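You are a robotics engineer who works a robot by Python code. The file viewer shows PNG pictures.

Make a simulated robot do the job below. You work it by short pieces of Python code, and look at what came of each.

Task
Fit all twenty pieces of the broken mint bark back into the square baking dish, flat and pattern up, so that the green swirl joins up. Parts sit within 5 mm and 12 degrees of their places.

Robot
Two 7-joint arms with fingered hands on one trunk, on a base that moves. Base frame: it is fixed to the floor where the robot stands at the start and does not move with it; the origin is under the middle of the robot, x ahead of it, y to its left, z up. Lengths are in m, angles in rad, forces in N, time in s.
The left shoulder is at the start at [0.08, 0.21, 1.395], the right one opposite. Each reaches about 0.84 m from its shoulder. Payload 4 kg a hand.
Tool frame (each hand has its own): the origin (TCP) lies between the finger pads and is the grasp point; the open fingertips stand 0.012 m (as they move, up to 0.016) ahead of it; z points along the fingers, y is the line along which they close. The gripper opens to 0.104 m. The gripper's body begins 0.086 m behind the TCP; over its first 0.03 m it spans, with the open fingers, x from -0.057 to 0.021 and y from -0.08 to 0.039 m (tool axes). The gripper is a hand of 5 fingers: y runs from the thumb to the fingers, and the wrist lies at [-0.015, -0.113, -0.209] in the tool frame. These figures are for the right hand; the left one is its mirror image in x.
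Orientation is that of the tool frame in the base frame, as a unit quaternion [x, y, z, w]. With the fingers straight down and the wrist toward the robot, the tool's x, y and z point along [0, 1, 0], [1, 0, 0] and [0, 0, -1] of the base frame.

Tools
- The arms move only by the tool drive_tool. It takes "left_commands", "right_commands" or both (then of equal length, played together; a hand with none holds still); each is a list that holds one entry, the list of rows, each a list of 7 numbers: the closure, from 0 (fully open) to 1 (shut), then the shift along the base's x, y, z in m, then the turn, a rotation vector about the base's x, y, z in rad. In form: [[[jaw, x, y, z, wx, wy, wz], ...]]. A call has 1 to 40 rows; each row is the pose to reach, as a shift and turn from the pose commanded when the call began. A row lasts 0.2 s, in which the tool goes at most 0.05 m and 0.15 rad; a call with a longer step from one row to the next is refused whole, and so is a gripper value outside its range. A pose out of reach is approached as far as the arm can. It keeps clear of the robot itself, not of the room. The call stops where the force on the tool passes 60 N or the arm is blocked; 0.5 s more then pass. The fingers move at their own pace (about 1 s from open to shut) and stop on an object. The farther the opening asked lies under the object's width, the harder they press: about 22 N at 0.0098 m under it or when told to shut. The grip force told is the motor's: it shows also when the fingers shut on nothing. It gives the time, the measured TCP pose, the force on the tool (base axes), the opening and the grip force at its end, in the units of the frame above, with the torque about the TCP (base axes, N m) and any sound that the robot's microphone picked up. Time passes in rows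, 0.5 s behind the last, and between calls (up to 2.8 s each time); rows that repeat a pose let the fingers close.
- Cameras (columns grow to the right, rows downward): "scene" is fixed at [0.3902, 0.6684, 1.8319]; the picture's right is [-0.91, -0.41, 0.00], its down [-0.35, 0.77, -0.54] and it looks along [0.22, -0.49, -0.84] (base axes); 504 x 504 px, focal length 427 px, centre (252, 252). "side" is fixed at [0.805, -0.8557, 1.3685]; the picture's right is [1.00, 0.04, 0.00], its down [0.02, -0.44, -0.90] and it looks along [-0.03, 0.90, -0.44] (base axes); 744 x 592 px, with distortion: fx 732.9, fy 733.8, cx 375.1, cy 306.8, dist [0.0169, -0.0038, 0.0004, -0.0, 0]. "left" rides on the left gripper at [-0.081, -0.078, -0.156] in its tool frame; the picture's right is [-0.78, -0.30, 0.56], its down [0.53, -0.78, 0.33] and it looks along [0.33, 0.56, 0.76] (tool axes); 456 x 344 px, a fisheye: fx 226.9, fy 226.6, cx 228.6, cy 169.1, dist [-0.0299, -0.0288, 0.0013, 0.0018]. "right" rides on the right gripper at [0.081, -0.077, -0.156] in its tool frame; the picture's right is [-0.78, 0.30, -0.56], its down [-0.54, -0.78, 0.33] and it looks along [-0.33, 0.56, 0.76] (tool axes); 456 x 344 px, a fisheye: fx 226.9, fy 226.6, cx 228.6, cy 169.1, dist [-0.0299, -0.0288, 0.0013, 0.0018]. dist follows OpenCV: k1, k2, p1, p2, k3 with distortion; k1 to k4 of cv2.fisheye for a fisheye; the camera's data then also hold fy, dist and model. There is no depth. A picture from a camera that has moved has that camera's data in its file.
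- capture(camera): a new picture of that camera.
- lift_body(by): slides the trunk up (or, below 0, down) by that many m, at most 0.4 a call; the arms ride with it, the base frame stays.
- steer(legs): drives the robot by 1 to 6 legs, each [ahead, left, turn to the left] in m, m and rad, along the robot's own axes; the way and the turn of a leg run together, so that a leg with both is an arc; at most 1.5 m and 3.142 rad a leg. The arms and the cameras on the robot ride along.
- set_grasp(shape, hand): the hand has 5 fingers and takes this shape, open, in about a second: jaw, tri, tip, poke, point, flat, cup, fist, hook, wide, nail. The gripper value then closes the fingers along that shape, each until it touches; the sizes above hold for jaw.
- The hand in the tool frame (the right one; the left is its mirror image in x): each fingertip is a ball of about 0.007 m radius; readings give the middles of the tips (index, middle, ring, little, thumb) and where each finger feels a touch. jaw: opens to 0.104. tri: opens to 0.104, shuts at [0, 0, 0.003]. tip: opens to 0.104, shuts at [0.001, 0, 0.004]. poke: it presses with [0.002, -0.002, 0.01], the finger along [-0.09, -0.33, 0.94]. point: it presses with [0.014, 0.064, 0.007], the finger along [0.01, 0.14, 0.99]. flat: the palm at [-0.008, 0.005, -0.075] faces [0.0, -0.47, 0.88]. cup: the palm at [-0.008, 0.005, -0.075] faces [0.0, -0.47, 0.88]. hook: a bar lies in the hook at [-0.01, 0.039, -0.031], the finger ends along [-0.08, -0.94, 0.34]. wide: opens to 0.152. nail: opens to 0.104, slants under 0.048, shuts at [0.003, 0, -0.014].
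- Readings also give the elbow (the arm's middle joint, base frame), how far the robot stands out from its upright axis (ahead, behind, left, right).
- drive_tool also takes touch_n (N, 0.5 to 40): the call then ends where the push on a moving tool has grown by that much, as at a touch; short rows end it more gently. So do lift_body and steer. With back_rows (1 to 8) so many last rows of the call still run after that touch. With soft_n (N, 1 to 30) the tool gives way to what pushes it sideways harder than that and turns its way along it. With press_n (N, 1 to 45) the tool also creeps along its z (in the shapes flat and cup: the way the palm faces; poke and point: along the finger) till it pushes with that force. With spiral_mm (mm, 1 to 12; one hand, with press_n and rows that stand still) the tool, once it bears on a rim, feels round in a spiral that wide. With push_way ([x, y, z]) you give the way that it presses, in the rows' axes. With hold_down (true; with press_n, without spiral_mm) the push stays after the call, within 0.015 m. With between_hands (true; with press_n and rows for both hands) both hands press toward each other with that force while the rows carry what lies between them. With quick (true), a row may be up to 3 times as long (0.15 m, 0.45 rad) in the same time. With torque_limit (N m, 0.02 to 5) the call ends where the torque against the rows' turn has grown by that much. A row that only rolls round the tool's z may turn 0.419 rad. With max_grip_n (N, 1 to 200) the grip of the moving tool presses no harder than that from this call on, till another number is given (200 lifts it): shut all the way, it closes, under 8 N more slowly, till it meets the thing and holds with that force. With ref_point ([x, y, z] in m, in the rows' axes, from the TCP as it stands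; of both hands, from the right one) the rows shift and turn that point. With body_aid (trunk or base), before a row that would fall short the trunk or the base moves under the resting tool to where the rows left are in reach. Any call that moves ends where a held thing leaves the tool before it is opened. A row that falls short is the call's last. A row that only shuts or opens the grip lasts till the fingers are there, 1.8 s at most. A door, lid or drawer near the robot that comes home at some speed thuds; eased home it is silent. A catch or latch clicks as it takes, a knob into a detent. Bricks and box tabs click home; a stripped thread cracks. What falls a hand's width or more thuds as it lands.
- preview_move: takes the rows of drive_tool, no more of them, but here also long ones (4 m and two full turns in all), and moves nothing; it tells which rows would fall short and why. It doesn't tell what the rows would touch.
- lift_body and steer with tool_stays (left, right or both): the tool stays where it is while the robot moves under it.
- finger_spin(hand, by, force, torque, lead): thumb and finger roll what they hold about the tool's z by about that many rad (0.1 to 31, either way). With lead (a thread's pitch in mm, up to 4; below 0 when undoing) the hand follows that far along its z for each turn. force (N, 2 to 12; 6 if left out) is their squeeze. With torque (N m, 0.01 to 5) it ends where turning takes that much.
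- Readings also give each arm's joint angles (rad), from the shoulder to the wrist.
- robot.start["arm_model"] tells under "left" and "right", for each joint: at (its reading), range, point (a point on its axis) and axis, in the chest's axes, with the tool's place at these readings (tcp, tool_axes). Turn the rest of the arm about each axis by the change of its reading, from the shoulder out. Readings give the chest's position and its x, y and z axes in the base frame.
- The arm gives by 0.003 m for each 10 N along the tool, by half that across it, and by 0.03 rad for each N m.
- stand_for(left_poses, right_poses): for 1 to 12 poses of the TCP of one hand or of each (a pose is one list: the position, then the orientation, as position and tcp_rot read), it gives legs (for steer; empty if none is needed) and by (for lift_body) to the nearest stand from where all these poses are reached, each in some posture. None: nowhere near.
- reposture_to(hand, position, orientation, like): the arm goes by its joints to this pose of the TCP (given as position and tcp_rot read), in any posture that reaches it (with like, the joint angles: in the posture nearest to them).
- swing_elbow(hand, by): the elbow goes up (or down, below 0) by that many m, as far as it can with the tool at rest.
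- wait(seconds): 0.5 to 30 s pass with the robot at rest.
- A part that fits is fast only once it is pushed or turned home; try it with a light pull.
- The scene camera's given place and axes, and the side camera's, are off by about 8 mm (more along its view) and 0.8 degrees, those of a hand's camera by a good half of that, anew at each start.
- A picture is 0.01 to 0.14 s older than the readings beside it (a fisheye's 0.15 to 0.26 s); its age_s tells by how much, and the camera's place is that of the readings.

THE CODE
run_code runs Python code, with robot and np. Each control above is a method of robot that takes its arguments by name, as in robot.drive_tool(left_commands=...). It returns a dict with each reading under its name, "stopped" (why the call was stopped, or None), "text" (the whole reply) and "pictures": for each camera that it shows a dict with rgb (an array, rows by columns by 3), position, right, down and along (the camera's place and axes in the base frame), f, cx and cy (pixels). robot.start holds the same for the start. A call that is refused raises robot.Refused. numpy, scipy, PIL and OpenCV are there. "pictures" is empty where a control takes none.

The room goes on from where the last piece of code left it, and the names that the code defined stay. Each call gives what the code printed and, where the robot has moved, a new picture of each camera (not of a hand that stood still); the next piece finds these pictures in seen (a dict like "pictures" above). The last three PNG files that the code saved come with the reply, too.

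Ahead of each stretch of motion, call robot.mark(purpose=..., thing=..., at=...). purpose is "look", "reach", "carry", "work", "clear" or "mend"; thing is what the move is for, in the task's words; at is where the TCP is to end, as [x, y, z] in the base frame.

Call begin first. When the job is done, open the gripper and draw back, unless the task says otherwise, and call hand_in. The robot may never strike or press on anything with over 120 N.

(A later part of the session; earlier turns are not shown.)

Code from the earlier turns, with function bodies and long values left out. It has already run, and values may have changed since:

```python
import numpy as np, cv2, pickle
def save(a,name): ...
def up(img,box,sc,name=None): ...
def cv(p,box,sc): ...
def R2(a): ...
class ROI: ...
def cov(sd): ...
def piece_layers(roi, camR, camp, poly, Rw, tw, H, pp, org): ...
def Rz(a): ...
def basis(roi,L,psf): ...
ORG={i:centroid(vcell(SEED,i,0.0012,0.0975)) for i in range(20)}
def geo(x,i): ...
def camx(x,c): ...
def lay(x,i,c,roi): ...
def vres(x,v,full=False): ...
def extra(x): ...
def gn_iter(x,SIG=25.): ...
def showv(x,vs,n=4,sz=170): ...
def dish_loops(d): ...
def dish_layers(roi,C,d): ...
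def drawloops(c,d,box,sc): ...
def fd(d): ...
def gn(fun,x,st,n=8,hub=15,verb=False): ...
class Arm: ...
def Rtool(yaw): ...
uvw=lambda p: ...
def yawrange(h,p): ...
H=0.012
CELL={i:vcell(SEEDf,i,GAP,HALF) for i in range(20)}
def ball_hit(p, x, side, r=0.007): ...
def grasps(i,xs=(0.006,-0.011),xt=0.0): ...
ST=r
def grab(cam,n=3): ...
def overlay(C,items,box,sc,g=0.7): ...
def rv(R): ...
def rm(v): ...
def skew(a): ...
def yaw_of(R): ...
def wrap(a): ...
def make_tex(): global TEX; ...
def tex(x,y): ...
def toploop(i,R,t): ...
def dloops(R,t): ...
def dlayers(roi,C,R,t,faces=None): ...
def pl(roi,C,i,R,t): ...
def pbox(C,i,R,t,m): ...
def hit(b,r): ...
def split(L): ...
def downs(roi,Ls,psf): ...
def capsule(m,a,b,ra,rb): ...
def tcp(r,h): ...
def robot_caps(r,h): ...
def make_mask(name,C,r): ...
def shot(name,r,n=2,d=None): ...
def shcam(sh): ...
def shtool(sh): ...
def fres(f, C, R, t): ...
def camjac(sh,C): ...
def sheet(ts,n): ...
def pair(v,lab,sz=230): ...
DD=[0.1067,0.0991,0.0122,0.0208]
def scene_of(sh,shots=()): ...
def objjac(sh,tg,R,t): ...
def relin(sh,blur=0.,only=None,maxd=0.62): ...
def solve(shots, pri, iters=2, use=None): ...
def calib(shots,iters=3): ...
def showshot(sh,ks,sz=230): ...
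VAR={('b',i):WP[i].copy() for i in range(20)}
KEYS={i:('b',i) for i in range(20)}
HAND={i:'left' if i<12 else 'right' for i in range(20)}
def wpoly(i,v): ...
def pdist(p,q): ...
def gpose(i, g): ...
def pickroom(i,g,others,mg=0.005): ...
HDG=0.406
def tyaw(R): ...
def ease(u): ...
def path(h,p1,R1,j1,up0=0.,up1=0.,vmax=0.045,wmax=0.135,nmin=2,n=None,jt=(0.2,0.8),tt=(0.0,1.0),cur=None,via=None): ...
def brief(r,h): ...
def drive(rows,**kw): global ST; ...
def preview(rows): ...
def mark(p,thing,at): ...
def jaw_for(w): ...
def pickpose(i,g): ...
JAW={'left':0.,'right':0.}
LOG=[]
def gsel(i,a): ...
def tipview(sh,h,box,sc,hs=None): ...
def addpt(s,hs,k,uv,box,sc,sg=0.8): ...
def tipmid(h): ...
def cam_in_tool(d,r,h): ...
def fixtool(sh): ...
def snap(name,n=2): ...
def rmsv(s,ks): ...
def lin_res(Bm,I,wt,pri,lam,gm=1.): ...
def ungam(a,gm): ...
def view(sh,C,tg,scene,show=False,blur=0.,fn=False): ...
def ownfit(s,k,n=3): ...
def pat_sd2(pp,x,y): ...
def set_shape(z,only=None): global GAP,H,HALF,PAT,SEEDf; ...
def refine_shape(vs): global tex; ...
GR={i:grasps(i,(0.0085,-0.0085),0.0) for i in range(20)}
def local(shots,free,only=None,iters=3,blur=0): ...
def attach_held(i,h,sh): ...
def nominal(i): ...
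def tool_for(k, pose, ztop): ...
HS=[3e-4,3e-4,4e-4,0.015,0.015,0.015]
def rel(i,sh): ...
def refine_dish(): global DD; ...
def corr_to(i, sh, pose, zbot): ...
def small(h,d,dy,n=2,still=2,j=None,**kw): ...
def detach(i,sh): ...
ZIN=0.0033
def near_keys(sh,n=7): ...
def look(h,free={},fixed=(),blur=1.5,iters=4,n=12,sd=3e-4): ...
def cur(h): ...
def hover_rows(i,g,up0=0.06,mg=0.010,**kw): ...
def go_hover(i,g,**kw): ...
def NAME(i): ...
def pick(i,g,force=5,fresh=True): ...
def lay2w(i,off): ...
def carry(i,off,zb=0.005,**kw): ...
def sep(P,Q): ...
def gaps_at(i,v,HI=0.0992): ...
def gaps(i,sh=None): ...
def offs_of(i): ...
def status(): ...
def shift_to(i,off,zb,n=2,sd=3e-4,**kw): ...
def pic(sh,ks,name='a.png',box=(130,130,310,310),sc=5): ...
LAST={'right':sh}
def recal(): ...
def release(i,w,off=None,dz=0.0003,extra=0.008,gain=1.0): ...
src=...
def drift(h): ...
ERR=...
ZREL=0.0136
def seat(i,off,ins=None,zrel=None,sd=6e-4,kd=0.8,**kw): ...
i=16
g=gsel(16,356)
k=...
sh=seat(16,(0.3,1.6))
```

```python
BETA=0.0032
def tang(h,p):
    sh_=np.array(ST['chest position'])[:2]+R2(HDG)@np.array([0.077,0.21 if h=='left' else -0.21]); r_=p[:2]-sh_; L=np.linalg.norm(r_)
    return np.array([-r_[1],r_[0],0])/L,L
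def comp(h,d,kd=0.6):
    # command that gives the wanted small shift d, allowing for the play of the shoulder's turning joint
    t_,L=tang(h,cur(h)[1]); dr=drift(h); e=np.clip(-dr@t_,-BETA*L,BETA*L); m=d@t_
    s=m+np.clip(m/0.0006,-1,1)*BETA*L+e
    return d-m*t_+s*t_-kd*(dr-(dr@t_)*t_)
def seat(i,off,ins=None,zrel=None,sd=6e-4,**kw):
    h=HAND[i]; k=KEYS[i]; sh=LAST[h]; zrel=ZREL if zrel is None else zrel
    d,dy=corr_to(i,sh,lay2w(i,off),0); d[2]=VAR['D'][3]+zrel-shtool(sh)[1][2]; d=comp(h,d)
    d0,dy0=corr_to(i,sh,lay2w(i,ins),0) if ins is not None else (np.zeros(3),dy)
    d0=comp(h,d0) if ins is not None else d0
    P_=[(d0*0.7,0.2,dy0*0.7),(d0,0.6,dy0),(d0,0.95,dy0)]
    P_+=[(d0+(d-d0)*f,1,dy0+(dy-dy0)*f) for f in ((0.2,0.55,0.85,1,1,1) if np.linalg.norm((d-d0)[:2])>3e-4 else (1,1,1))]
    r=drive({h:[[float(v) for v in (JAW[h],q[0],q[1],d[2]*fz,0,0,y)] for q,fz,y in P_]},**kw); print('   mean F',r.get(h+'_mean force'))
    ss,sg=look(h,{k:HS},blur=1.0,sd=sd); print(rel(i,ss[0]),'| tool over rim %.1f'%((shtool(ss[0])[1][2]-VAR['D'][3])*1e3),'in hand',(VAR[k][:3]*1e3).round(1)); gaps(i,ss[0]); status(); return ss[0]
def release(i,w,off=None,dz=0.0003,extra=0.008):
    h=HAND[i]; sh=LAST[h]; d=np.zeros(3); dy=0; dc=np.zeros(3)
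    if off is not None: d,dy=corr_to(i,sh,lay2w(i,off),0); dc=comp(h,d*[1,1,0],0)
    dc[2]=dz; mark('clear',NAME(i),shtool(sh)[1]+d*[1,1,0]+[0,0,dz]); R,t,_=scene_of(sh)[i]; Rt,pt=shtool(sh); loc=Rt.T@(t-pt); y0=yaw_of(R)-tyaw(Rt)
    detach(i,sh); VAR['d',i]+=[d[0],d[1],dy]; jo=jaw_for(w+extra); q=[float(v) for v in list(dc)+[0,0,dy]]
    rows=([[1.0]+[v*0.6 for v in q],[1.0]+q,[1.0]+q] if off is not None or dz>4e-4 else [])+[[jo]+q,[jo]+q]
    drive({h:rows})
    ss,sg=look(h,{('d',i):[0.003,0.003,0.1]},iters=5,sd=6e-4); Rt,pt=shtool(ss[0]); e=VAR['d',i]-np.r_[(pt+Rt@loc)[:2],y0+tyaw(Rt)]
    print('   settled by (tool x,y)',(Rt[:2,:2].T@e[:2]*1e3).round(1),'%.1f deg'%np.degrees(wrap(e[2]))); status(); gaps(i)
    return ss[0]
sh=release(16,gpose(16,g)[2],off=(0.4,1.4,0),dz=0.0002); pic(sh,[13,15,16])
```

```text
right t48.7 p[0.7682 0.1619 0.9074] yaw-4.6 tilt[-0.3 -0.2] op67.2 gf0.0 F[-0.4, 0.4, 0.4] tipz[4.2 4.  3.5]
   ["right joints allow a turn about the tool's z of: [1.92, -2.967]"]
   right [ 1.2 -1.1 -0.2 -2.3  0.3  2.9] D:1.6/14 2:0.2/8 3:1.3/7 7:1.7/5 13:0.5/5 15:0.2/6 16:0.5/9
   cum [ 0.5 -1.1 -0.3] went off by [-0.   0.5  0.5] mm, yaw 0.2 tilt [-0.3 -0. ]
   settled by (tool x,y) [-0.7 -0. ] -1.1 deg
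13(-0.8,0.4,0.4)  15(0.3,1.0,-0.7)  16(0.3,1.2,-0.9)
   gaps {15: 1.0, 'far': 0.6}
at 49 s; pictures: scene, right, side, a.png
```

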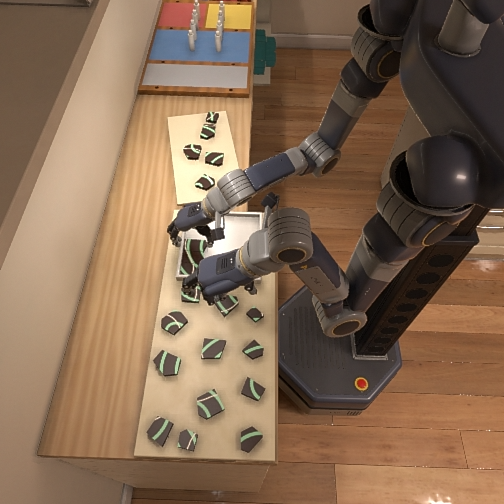

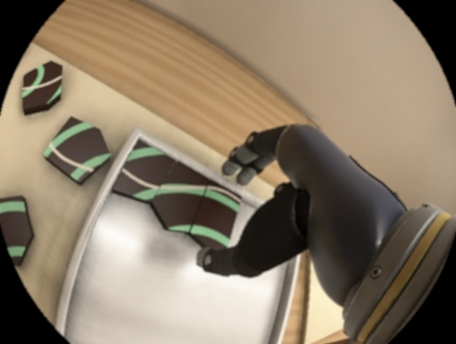

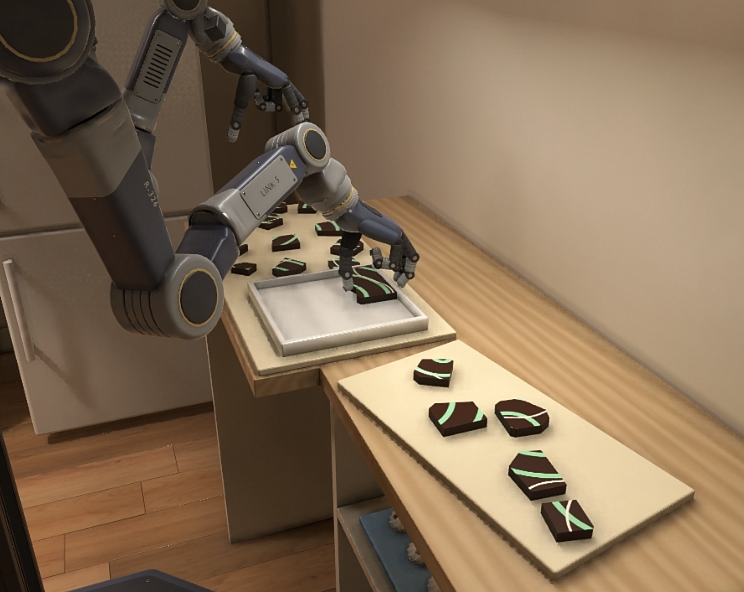

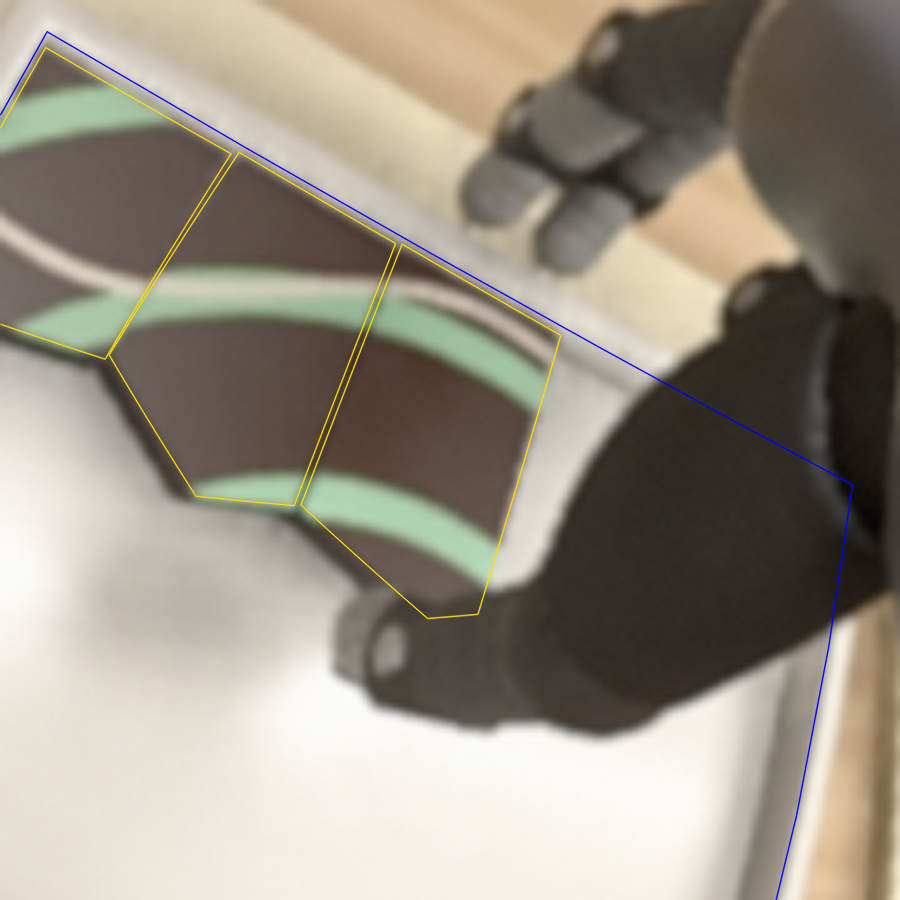

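```python
src=open('lib8.py').read()
src=src.replace("d=p-p0+[0,0,-ZLAG]-0.7*drift(h)","d=comp(h,p-p0+[0,0,-ZLAG],0.7)").replace("ZLAG=0.0002","ZLAG=-0.0002")
open('lib8.py','w').write(src); exec(src)
def fetch(i,a,ins,hover=True,**kw):
    global g,k
    g=gsel(i,a); h=HAND[i]; print(np.round(g,3),pickroom(i,g,[j for j in range(20) if KEYS[j][0]=='b']))
    if hover and not go_hover(i,g): return
    if not hover: mark('reach',NAME(i),np.r_[pickpose(i,g)[0],VAR['zb'][0]+ZIN])
    k=pick(i,g)
    if all(ST[h+'_touch'][q] for q in (0,1,4)) and 0.001<VAR[k][2]<0.0052:
        sh=carry(i,ins,**kw)
        if sh is not None: pic(sh,[j for j in range(20) if KEYS[j][0]!='b'],box=(130,130,310,310) if h=='right' else (146,130,326,310))
        return sh
    pic(LAST[h],[i]); print('CHECK THE GRIP')
sh=fetch(18,90,(-1.5,-1.5))
```

```text
[4.520e-01 9.000e+01 0.000e+00 4.200e-02 1.289e+00 6.211e+00 1.300e-02
 2.000e+00 0.000e+00] (0.03794674291946471, 19)
right t52.5 p[ 0.946  -0.2524  0.9046] yaw-5.6 tilt[ 0.3 -0. ] op50.7 gf0.0 F[-0.9, 0.0, -0.4] tipz[3.4 3.7 2.8]
   ["right joints allow a turn about the tool's z of: [2.967, -1.92]"]
   right [ 1.8  0.6 -0.3 -2.   0.9  2. ] 12:0.7/8 14:0.5/10 17:1.0/9 18:0.3/8
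   cum [-0.   0.4  0.3] went off by [-0.5  1.5  0.7] mm, yaw 0.2 tilt [-0.  -0.1]
   pick shift [  0.8  -2.2 -16. ] [0.1 0.  0.1] w 41.8
right t55.0 p[ 0.9474 -0.254   0.8885] yaw-5.6 tilt[0.2 0. ] op37.6 gf4.8 F[-0.4, 0.6, 0.2] tipz[4.3 3.6 1.8]
   ["right joints allow a turn about the tool's z of: [2.967, -1.745]", 'right_touch: [[0.0095, 0.0211, 0.0043], [-0.0087, 0.0202, 0.0035], -, -, [0.0011, -0.0222, 0.0051]]']
   right [ 1.1  0.7 -0.2 -1.7  1.6  0.9] 12:0.8/9 14:0.6/10 17:0.7/8 18:0.4/9
   cum [ 0.3  2.  -0. ] went off by [ 0.4  1.7 -0.3] mm, yaw -0.1 tilt [-0.1 -0.1]
   piece moved [-0.7 -0.2 -0.6]
in hand [-0.7  0.1  3.4]
right t58.1 p[0.8233 0.0255 0.9459] yaw66.7 tilt[-0.2 -0.1] op20.7 gf0.1 F[-0.3, -0.4, 0.7] tipz[3.7 3.5 2. ] STOP stopped in row 14 (right hand): the held thing left the tool; the commanded pose is now the measured one
   ["right joints allow a turn about the tool's z of: [4.189, -2.443]", 'stopped in row 14 (right hand): the held thing left the tool; the commanded pose is now the measured one']
   right [-0.6  0.3 -0.9  0.5 -4.2 -1.4] D:0.9/8 3:0.8/7 12:0.3/11 13:0.1/5 15:0.3/5 16:0.4/7 18:1.8/37
   cum [-0. -0. -0.] went off by [   0.4 -100.7   32.5] mm, yaw -23.8 tilt [-0.1  0. ]
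piece 18 off (-0.6, -102.4) mm, -23.6 deg; bottom 37.4 mm over the rim; tilt [-0.   0.1]
   gaps {'far': -3.1, 'right': -63.5}
at 59 s; pictures: scene, right, side, a.png
```

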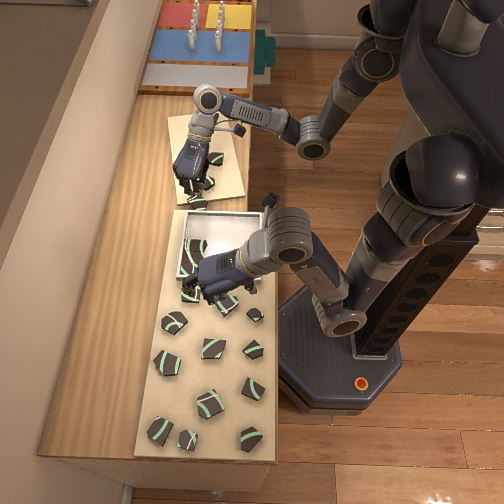

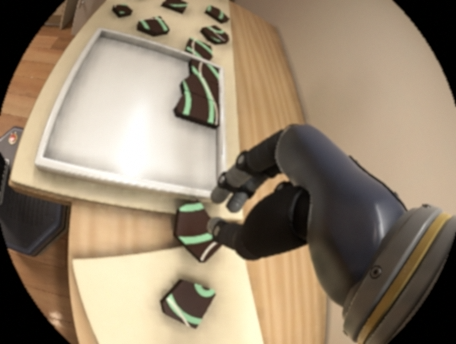

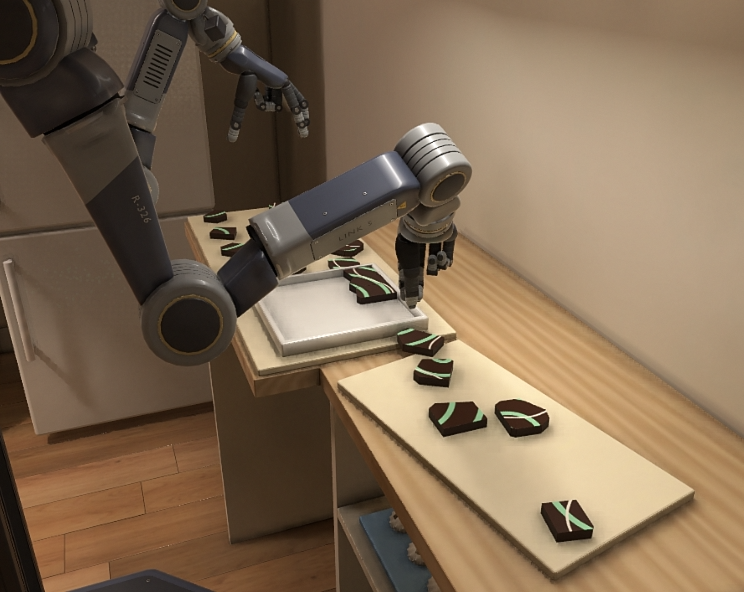

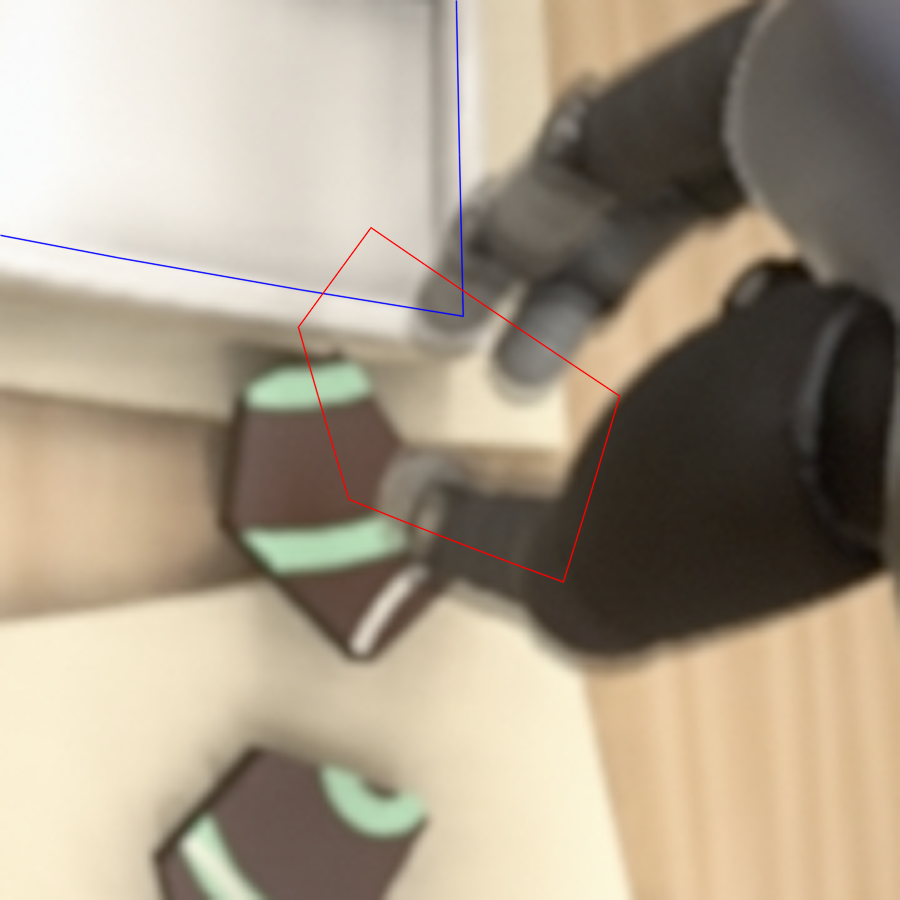

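```python
h='right'; sh=LAST[h]; i=18; C=shcam(sh); zt=VAR['zb'][0]
pa=C.onz(cv((243,395),(130,130),5),zt)[:2]; pb=C.onz(cv((238,530),(130,130),5),zt)[:2]; pc_=C.onz(cv((360,655),(130,130),5),zt)[:2]
P_=CELL[18]-ORG[18]; print(P_.round(4),np.linalg.norm(pa-pb),np.linalg.norm(pb-pc_))
def rigid(Pm,Q):
    a=Pm-Pm.mean(0); b=Q-Q.mean(0); th=np.arctan2((a[:,0]*b[:,1]-a[:,1]*b[:,0]).sum(),(a*b).sum()); t=Q.mean(0)-R2(th)@Pm.mean(0)
    return np.r_[t,th],np.abs(Pm@R2(th).T+t-Q).max()
cands=[rigid(P_[[j%5,(j+1)%5,(j+2)%5]],np.array([pa,pb,pc_])) for j in range(5)]; print([(c_[0].round(3),round(c_[1],4)) for c_ in cands])
k1=('b',18,'fallen'); VAR[k1]=min(cands,key=lambda c_:c_[1])[0]; KEYS[18]=k1; sh['keys']=dict(KEYS); sh['f']=[]
ss,sg=look(h,{k1:[0.004,0.004,0.2],KEYS[12]:[0.001,0.001,0.03]},fixed=('side','scene'),blur=2,iters=6); sh=ss[0]; sh['li']=len(LOG)-1
print(VAR[k1],sg[k1]); status()
save(sheet(sum([showshot(s,[18,12],300) for s in ss],[]),2),'a.png')
up(ss[1]['d']['rgb'],(370,290,480,400),9,'b.png')
for g_ in GR[18][:5]:
    c,a,w=pickpose(18,g_); print(np.round(g_,3),np.degrees(wrap(a-HDG)).round(),pickroom(18,g_,[]) )
```

```text
[[-0.0136 -0.0244]
 [ 0.0288 -0.0198]
 [ 0.0288  0.018 ]
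 [-0.0283  0.0193]
 [-0.0324 -0.0034]] 0.028190416148152615 0.03711480463126521
[(array([ 0.83 ,  0.024, -1.554]), np.float64(0.0098)), (array([0.832, 0.014, 3.036]), np.float64(0.012)), (array([0.828, 0.024, 1.972]), np.float64(0.0149)), (array([0.841, 0.024, 0.527]), np.float64(0.0062)), (array([ 0.833,  0.021, -0.441]), np.float64(0.0029))]
   right [-0.3  0.8 -0.7 -1.  -4.5 -1.1] D:1.0/13 3:0.9/7 12:0.3/12 13:0.1/6 15:0.4/6 16:0.3/8 18:1.1/13
   side [0. 0. 0. 0. 0. 0.] D:0.6/17 12:0.3/13 14:0.3/12 15:0.3/7 16:0.3/7 17:0.3/8 18:0.3/20 19:0.4/11
   scene [0. 0. 0. 0. 0. 0.] D:0.3/16 2:0.2/11 7:0.3/12 11:0.3/11 16:0.2/10 18:0.3/26
[ 0.83477691  0.02224399 -0.44985163] [0.00012481 0.00018233 0.00429104]
13(-0.8,0.4,0.3)  15(0.1,1.0,-0.4)  16(0.1,1.1,-0.6)
[4.520e-01 9.000e+01 0.000e+00 4.200e-02 1.289e+00 6.211e+00 1.300e-02
 2.000e+00 0.000e+00] -5.0 (0.3149780299731112, 'D')
[ 4.750e-01  2.740e+02  0.000e+00  4.200e-02 -2.211e+00 -5.289e+00
  7.000e-03  0.000e+00  2.000e+00] 179.0 (0.31171803773747564, 'D')
[ 9.730e-01  3.580e+02 -1.000e-03  6.000e-02 -2.000e+00 -8.278e+00
  5.000e-03  1.000e+00  3.000e+00] -97.0 (0.27772306831009624, 'D')
[3.732e+00 1.720e+02 4.000e-03 6.000e-02 2.278e+00 8.000e+00 3.000e-03
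 3.000e+00 1.000e+00] 77.0 (0.27742747336659873, 'D')
[1.5832e+01 1.2000e+01 4.0000e-03 5.8000e-02 1.2000e+01 2.9906e+01
 4.0000e-03 1.0000e+00 4.0000e+00] -83.0 (0.2803585535423545, 'D')
at 59 s; pictures: a.png, b.png
```

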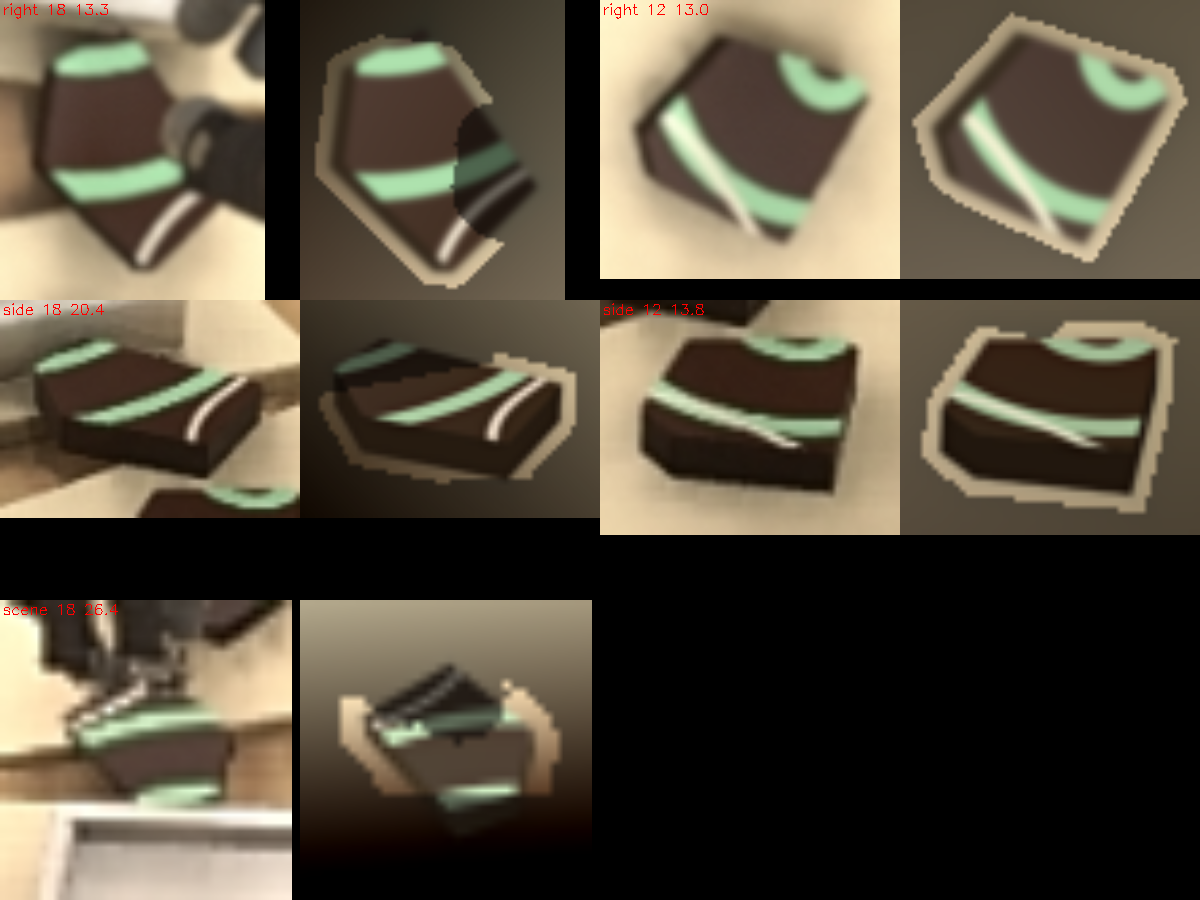

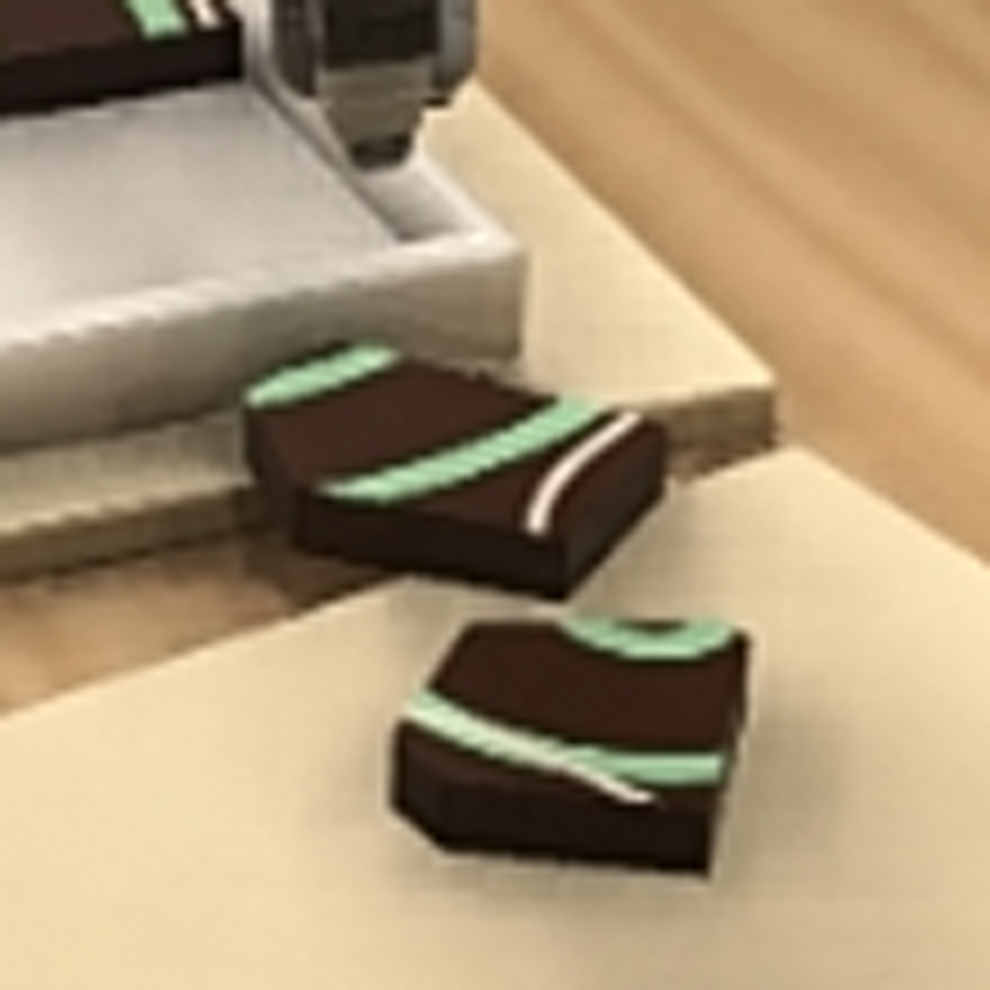

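```python
def pickpose(i,g):
    c,a,w=gpose(i,g); v=VAR[KEYS[i]]
    return R2(v[2])@c+v[:2],a+v[2],w
def dish_dist(q):
    D=VAR['D']; l=np.abs(R2(D[2]).T@(q[:2]-D[:2]))-DD[0]; e=np.r_[l,q[2]-D[3]]
    return np.linalg.norm(np.maximum(e,0))+min(e.max(),0)
def hand_room(i,g,mf=0.005,mt=0.005):
    c,a,w=pickpose(i,g); ey=np.r_[np.cos(a),np.sin(a),0]; ex=np.r_[ey[1],-ey[0],0]; c=np.r_[c,VAR['zb'][0]-0.0015]; z=np.array([0,0,1.]); out=[]
    oth=[wpoly(j,VAR[KEYS[j]]) for j in range(20) if j!=i and KEYS[j][0]=='b']
    for q,dv in ((c+ey*(w/2+.007+mf)+ex*.0088,ey*.72+z*.7),(c+ey*(w/2+.007+mf)-ex*.0088,ey*.72+z*.7),(c-ey*(w/2+.007+mt),-ey*.3+z*.95)):
        out.append(min([dish_dist(q+dv*s)-0.008 for s in (0,.005,.01,.016)]+[pdist(P,q)-0.008 for P in oth if pdist(P,q)<0.05]))
    return np.array(out)
def pickroom(i,g,others=None): return (hand_room(i,g)*1e3).round(1)
p0=CELL[18]-ORG[18]
for a_ in (76,80,84,88,92):
    row=[]
    for o in (0,0.002,0.004,0.006,0.008):
        a=np.radians(a_); ey=np.array([np.cos(a),np.sin(a)]); ex=np.array([ey[1],-ey[0]]); p=np.c_[p0@ex,p0@ey]
        hh=[ball_hit(p,o+.0085,1),ball_hit(p,o-.0085,1),ball_hit(p,o,-1)]
        an=[np.degrees(np.arctan2(v[1][0],abs(v[1][1]))) for v in hh]
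        row.append('o%d %s(%d,%d)'%(o*1e3,(hand_room(18,(0,a_,o),0.002,0.007)*1e3).round(1),an[0],an[2]))
    print(a_,' '.join(row))
print(hand_room(18,gsel(18,274),0.005,0.003), hand_room(18,gsel(18,358),0.005,0.003))
for l in LOG:
    r_=l[2]
    if r_.get('right_touch') and r_['right_touch'][4]: print(r_['t'],[round((r_['right_touch'][q][2]-r_['right_fingertips'][q][2])*1e3,1) for q in (0,1,4)],end='; ')
```

```text
76 o0 [18.6  1.2 29.6](-12,20) o2 [20.6  3.1 27.7](-12,20) o4 [22.6  5.1 25.8](-12,20) o6 [24.6  7.  23.9](-12,20) o8 [26.6  9.  22.1](-12,20)
80 o0 [15.8 -0.9 27. ](-8,16) o2 [17.8  0.7 25.2](-8,16) o4 [19.7  2.5 23.4](-8,16) o6 [21.7  4.3 21.6](-8,16) o8 [23.6  6.2 19.8](-8,16)
84 o0 [13.1 -2.4 24.6](-4,12) o2 [15.  -0.9 22.8](-4,12) o4 [16.9  0.6 21.1](-4,12) o6 [18.9  2.1 19.3](-4,12) o8 [20.8  3.9 17.7](-4,12)
88 o0 [10.5 -3.8 22.3](0,8) o2 [12.4 -2.3 20.5](0,8) o4 [14.3 -0.8 18.9](0,8) o6 [16.2  0.7 17.2](0,8) o8 [18.1  2.2 15.7](0,8)
92 o0 [ 7.6 -5.5 20. ](3,4) o2 [ 9.4 -4.1 18.4](3,4) o4 [11.3 -2.7 16.8](3,4) o6 [13.2 -1.2 15.2](3,4) o8 [15.2  0.3 13.8](3,4)
[0.02743318 0.01335035 0.0050245 ] [ 0.02106504  0.03655269 -0.00742085]
11.8 [0.6, 0.6, 0.2]; 16.3 [0.1, 0.2, -0.4]; 18.3 [0.4, 0.6, -0.1]; 19.1 [1.9, 1.1, -0.4]; 26.9 [-0.4, 0.5, 1.3]; 30.9 [0.4, -0.2, 1.9]; 32.6 [3.2, -0.1, 1.3]; 41.0 [-0.7, 0.1, 1.4]; 45.1 [0.0, 0.2, 1.4]; 46.8 [0.3, 0.0, 1.4]; 55.0 [0.0, -0.1, 3.3];
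at 59 s; pictures: none, as the robot has not moved
```

```python
src=open('lib8.py').read()
src=src.replace("ZIN=0.0033","ZIN=0.0016\ndef Rgrip(a,w): return Rtool(a)@rm([-0.0011/(w+0.014),0,0])\nGW={}")
src=src.replace("def hover_rows(i,g,up0=0.06,mg=0.010,**kw):","def hover_rows(i,g,up0=0.06,mg=0.010,yo=-0.0016,zh=0.019,**kw):")
src=src.replace("Rg=Rtool(a); p=np.r_[c,VAR['zb'][0]+0.019]-Rg@np.array([0,-0.0016,0])","Rg=Rgrip(a,w); p=np.r_[c,VAR['zb'][0]+zh]-Rg@np.array([0,yo,0])")
src=src.replace("def pick(i,g,force=5,fresh=True):","def pick(i,g,force=6,fresh=True,yo=-0.0016,zin=None):")
src=src.replace("Rg=Rtool(a); p=np.r_[c,VAR['zb'][0]+ZIN]-Rg@np.array([0,-0.0016,0])","Rg=Rgrip(a,w); GW[i]=w; p=np.r_[c,VAR['zb'][0]+(ZIN if zin is None else zin)]-Rg@np.array([0,yo,0])")
src=src.replace("Rg=Rtool(tyaw(Rg))","Rg=Rgrip(tyaw(Rg),GW[i])").replace("up0=0.07,up1=0.055,tt=(0.08,0.92)","up0=0.055,up1=0.04,tt=(0.08,0.92)")
src=src.replace("def go_hover(i,g,**kw):","def go_hover(i,g,why='reach',**kw):").replace("mark('reach',NAME(i),p-[0,0,0.016])","mark(why,NAME(i),p-[0,0,0.017])")
src=src.replace("    mark('carry',NAME(i),p-[0,0,zb+0.002]); drive({h:rows})\n","    mark('carry',NAME(i),p-[0,0,zb+0.002]); r=drive({h:rows})\n    if r['stopped']: return None\n")
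open('lib8.py','w').write(src); exec(src)
ERR['right']=[np.zeros(3)]
i=18; g=(0,81.,0.0035); h='right'
go_hover(i,g,why='mend',up0=0,mg=0.009,yo=0.0012,zh=0.025,nmin=4)
ss,sg=look(h,{KEYS[i]:[5e-4,5e-4,0.02]},fixed=('side',)); pic(ss[0],[18,12])
save(tipview(ss[1],'right',(370,260,480,380),8,ss[0]),'b.png')
```

```text
right t60.5 p[0.8367 0.0164 0.9115] yaw32.3 tilt[0.4 1.1] op48.0 gf0.0 F[0.9, 0.5, 0.3] tipz[3.8 3.7 3.4]
   ["right joints allow a turn about the tool's z of: [3.665, -2.967]"]
   right [ 1.7  0.   1.5 -1.8 -1.7  0.6] D:0.4/12 3:0.9/8 12:0.9/7 13:0.3/7 14:0.8/9 15:0.3/6 16:0.5/9 17:1.5/7 18:0.5/14
   side [0. 0. 0. 0. 0. 0.] D:0.4/16 12:0.2/12 14:0.2/12 15:0.9/11 16:0.7/9 17:0.3/9 18:0.4/22 19:0.5/12
   cum [-0.3 -1.   1.4] went off by [-0.7 -1.9  2.8] mm, yaw 0.3 tilt [0.8 0.6]
at 61 s; pictures: scene, right, side, a.png, b.png
```

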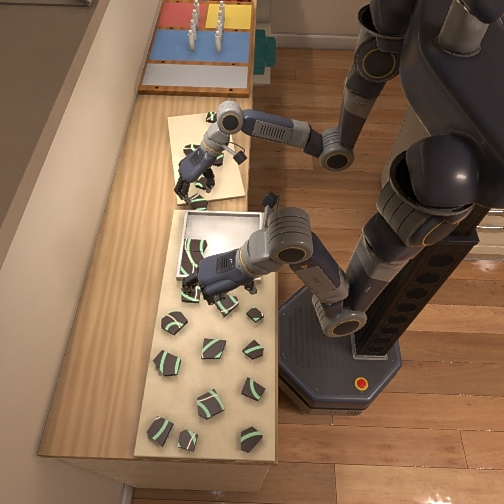

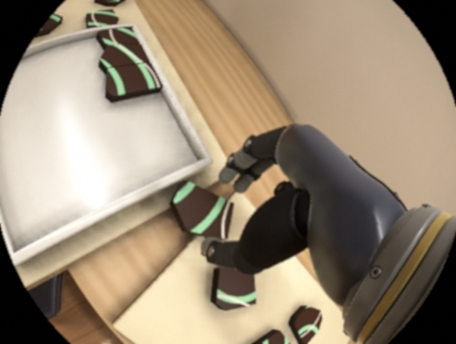

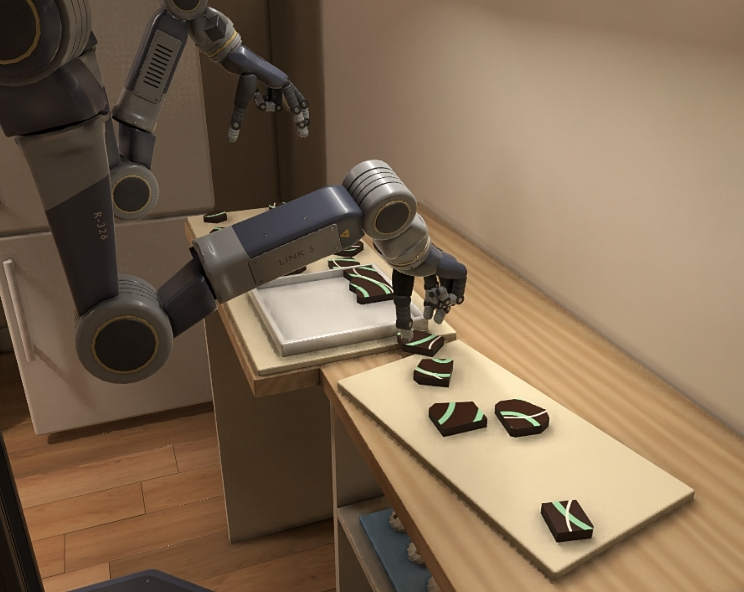

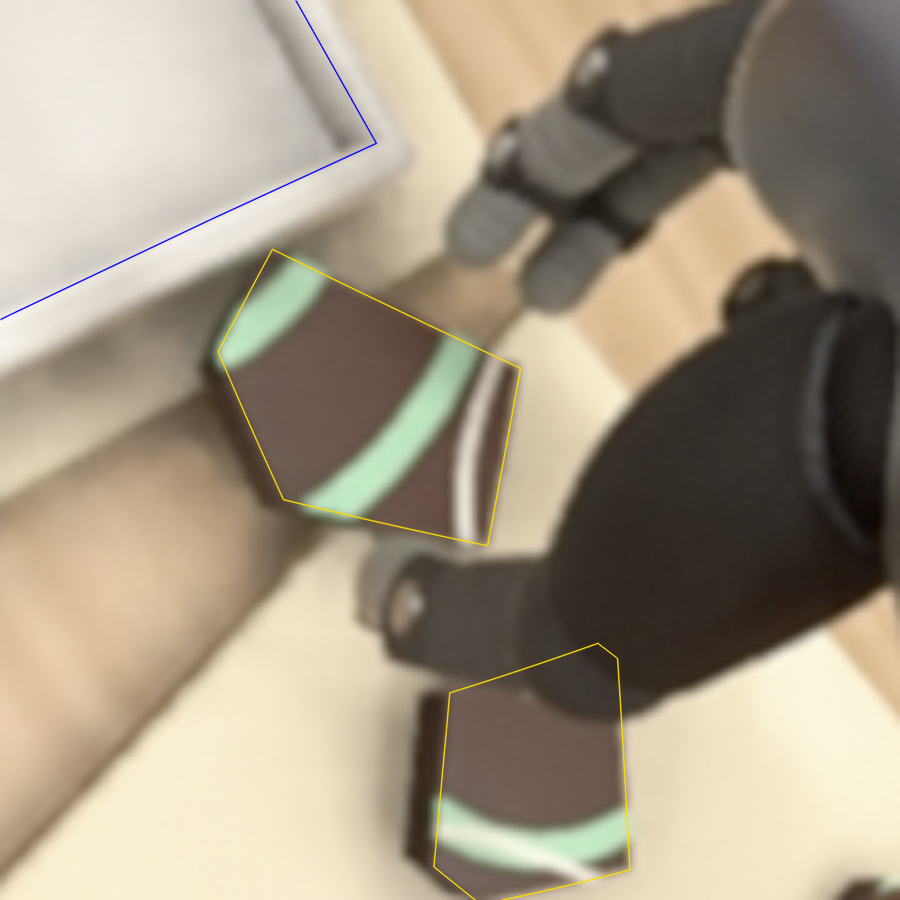

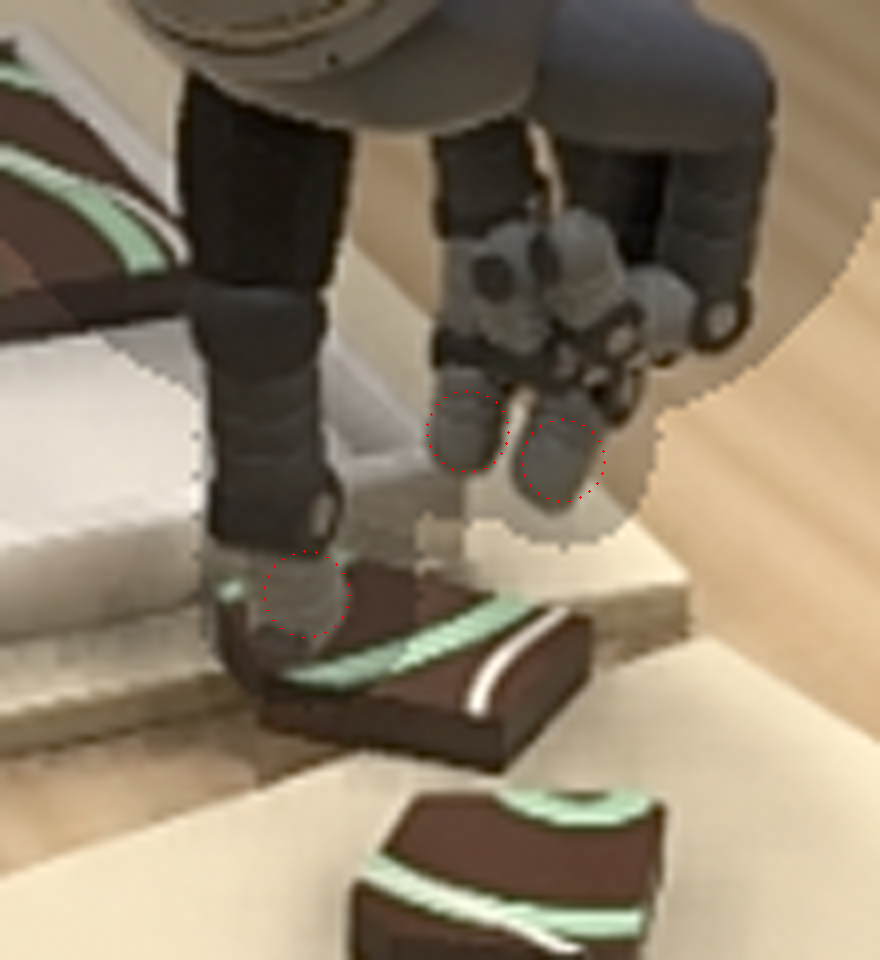

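```python
ERR['right']=[np.zeros(3),np.array([0,-0.0008,0.0005])]
k=pick(18,g,fresh=False,yo=0.0012); sh=LAST[h]; s2=snap('side'); s2['mate']=sh
pic(sh,[18]); save(tipview(s2,'right',(370,270,480,390),8,sh),'b.png')
```

```text
pick shift [ -0.8   3.  -25.8] [ 0.  -0.1 -0.9] w 43.4
right t62.5 p[0.8363 0.0195 0.8855] yaw31.4 tilt[0.4 0.9] op39.1 gf6.4 F[0.6, 0.0, -0.1] tipz[4.4 4.2 2.4]
   ["right joints allow a turn about the tool's z of: [3.491, -2.793]", 'right_touch: [[0.0086, 0.0212, 0.0044], [-0.0097, 0.0217, 0.0042], -, -, [0.0001, -0.0204, 0.0026]]']
   right [ 0.7 -0.  -1.1 -0.8 -2.4  0.1] D:0.3/12 3:0.6/8 12:0.5/9 13:0.4/7 15:0.2/6 16:0.3/9 17:0.8/6 18:0.3/11
   cum [ 0.7 -0.4 -1. ] went off by [ 1.3 -0.2 -1.8] mm, yaw 0.0 tilt [0.8 0.7]
   piece moved [-1.4 -0.9 -2.9]
in hand [ 4.  -0.4  0.2]
at 63 s; pictures: scene, right, side, a.png, b.png
```

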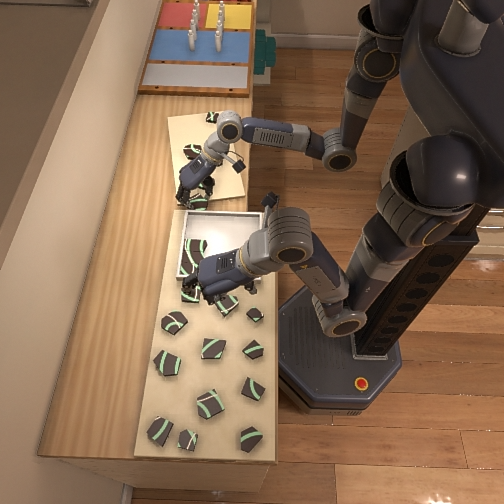

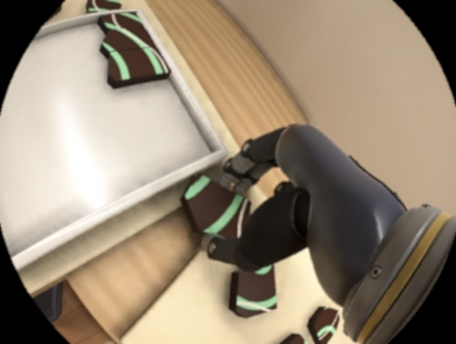

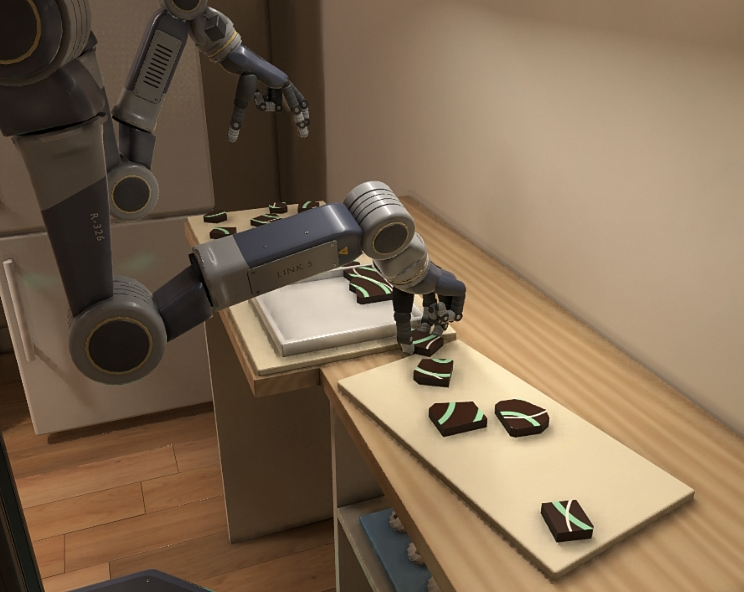

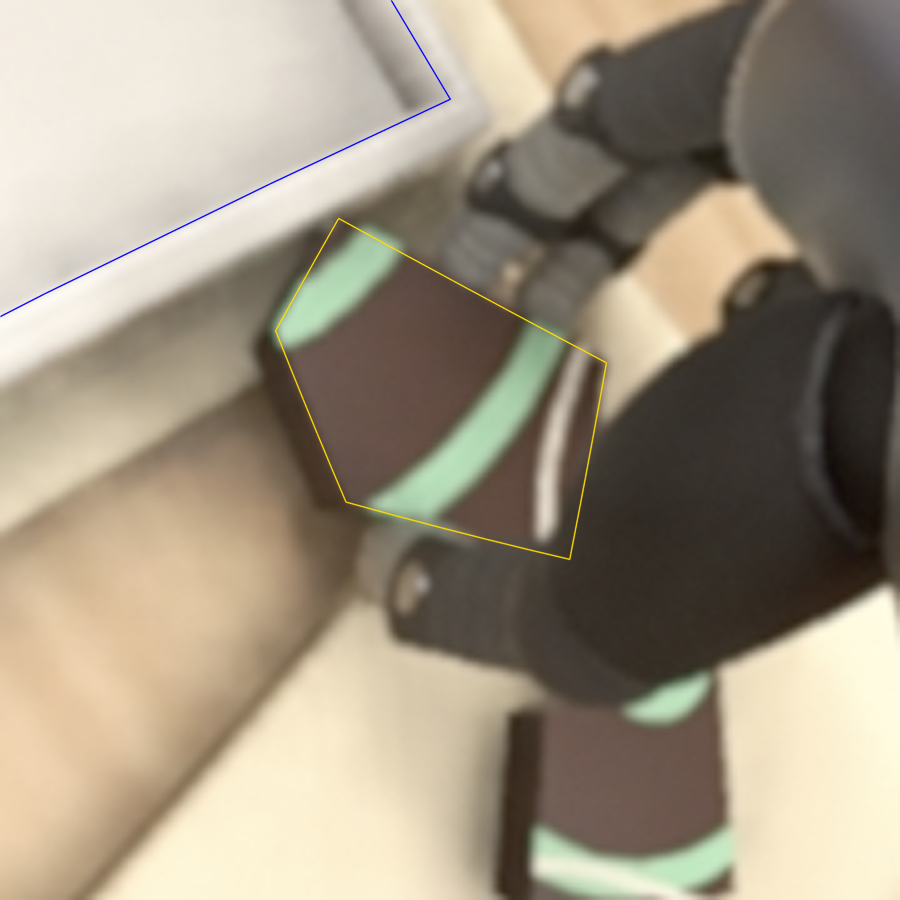

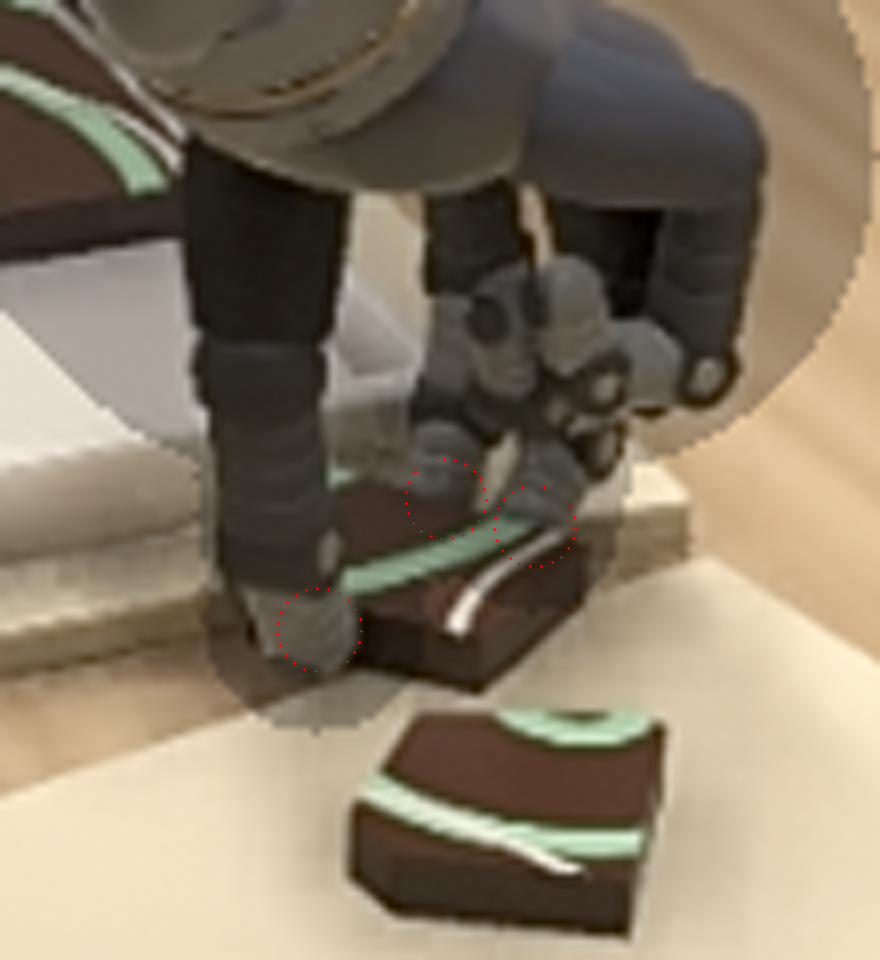

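```python
def carry(i,off,zb=0.005,pre=0.0,**kw):
    h=HAND[i]; k=KEYS[i]; Rg,p=tool_for(k,lay2w(i,off),VAR['D'][3]+H+zb); Rg=Rgrip(tyaw(Rg),GW[i]); R0,p0=cur(h)
    a=dict(up0=0.055-pre*1.5,up1=0.04,tt=(0.08,0.92)); a.update(kw)
    rows=path(h,p,Rg,None,cur=(R0,p0+[0,0,pre]),**a)
    if pre:
        for r_ in rows: r_[3]+=pre
        rows=[[JAW[h],0,0,pre*0.4,0,0,0],[JAW[h],0,0,pre,0,0,0]]+rows
    tx=preview({h:rows})
    if not tx.startswith('every row'): print(tx); return None
    mark('carry',NAME(i),p-[0,0,zb+0.001]); r=drive({h:rows})
    if r['stopped']: return None
    ss,sg=look(h,{k:HS}); print(rel(i,ss[0]),'in hand',(VAR[k][:3]*1e3).round(1)); gaps(i,ss[0]); return ss[0]
sh=carry(18,(-0.8,-0.5),pre=0.010)
if sh: pic(sh,[13,15,16,18])
```

```text
right t64.5 p[0.8158 0.0589 0.9306] yaw50.6 tilt[0.1 0.9] op18.3 gf0.0 F[-0.1, -0.7, -0.4] tipz[4.1 4.3 2.9] STOP stopped in row 8 (right hand): the held thing left the tool; the commanded pose is now the measured one
   ["right joints allow a turn about the tool's z of: [3.84, -2.618]", 'stopped in row 8 (right hand): the held thing left the tool; the commanded pose is now the measured one']
at 65 s; pictures: scene, right, side
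```

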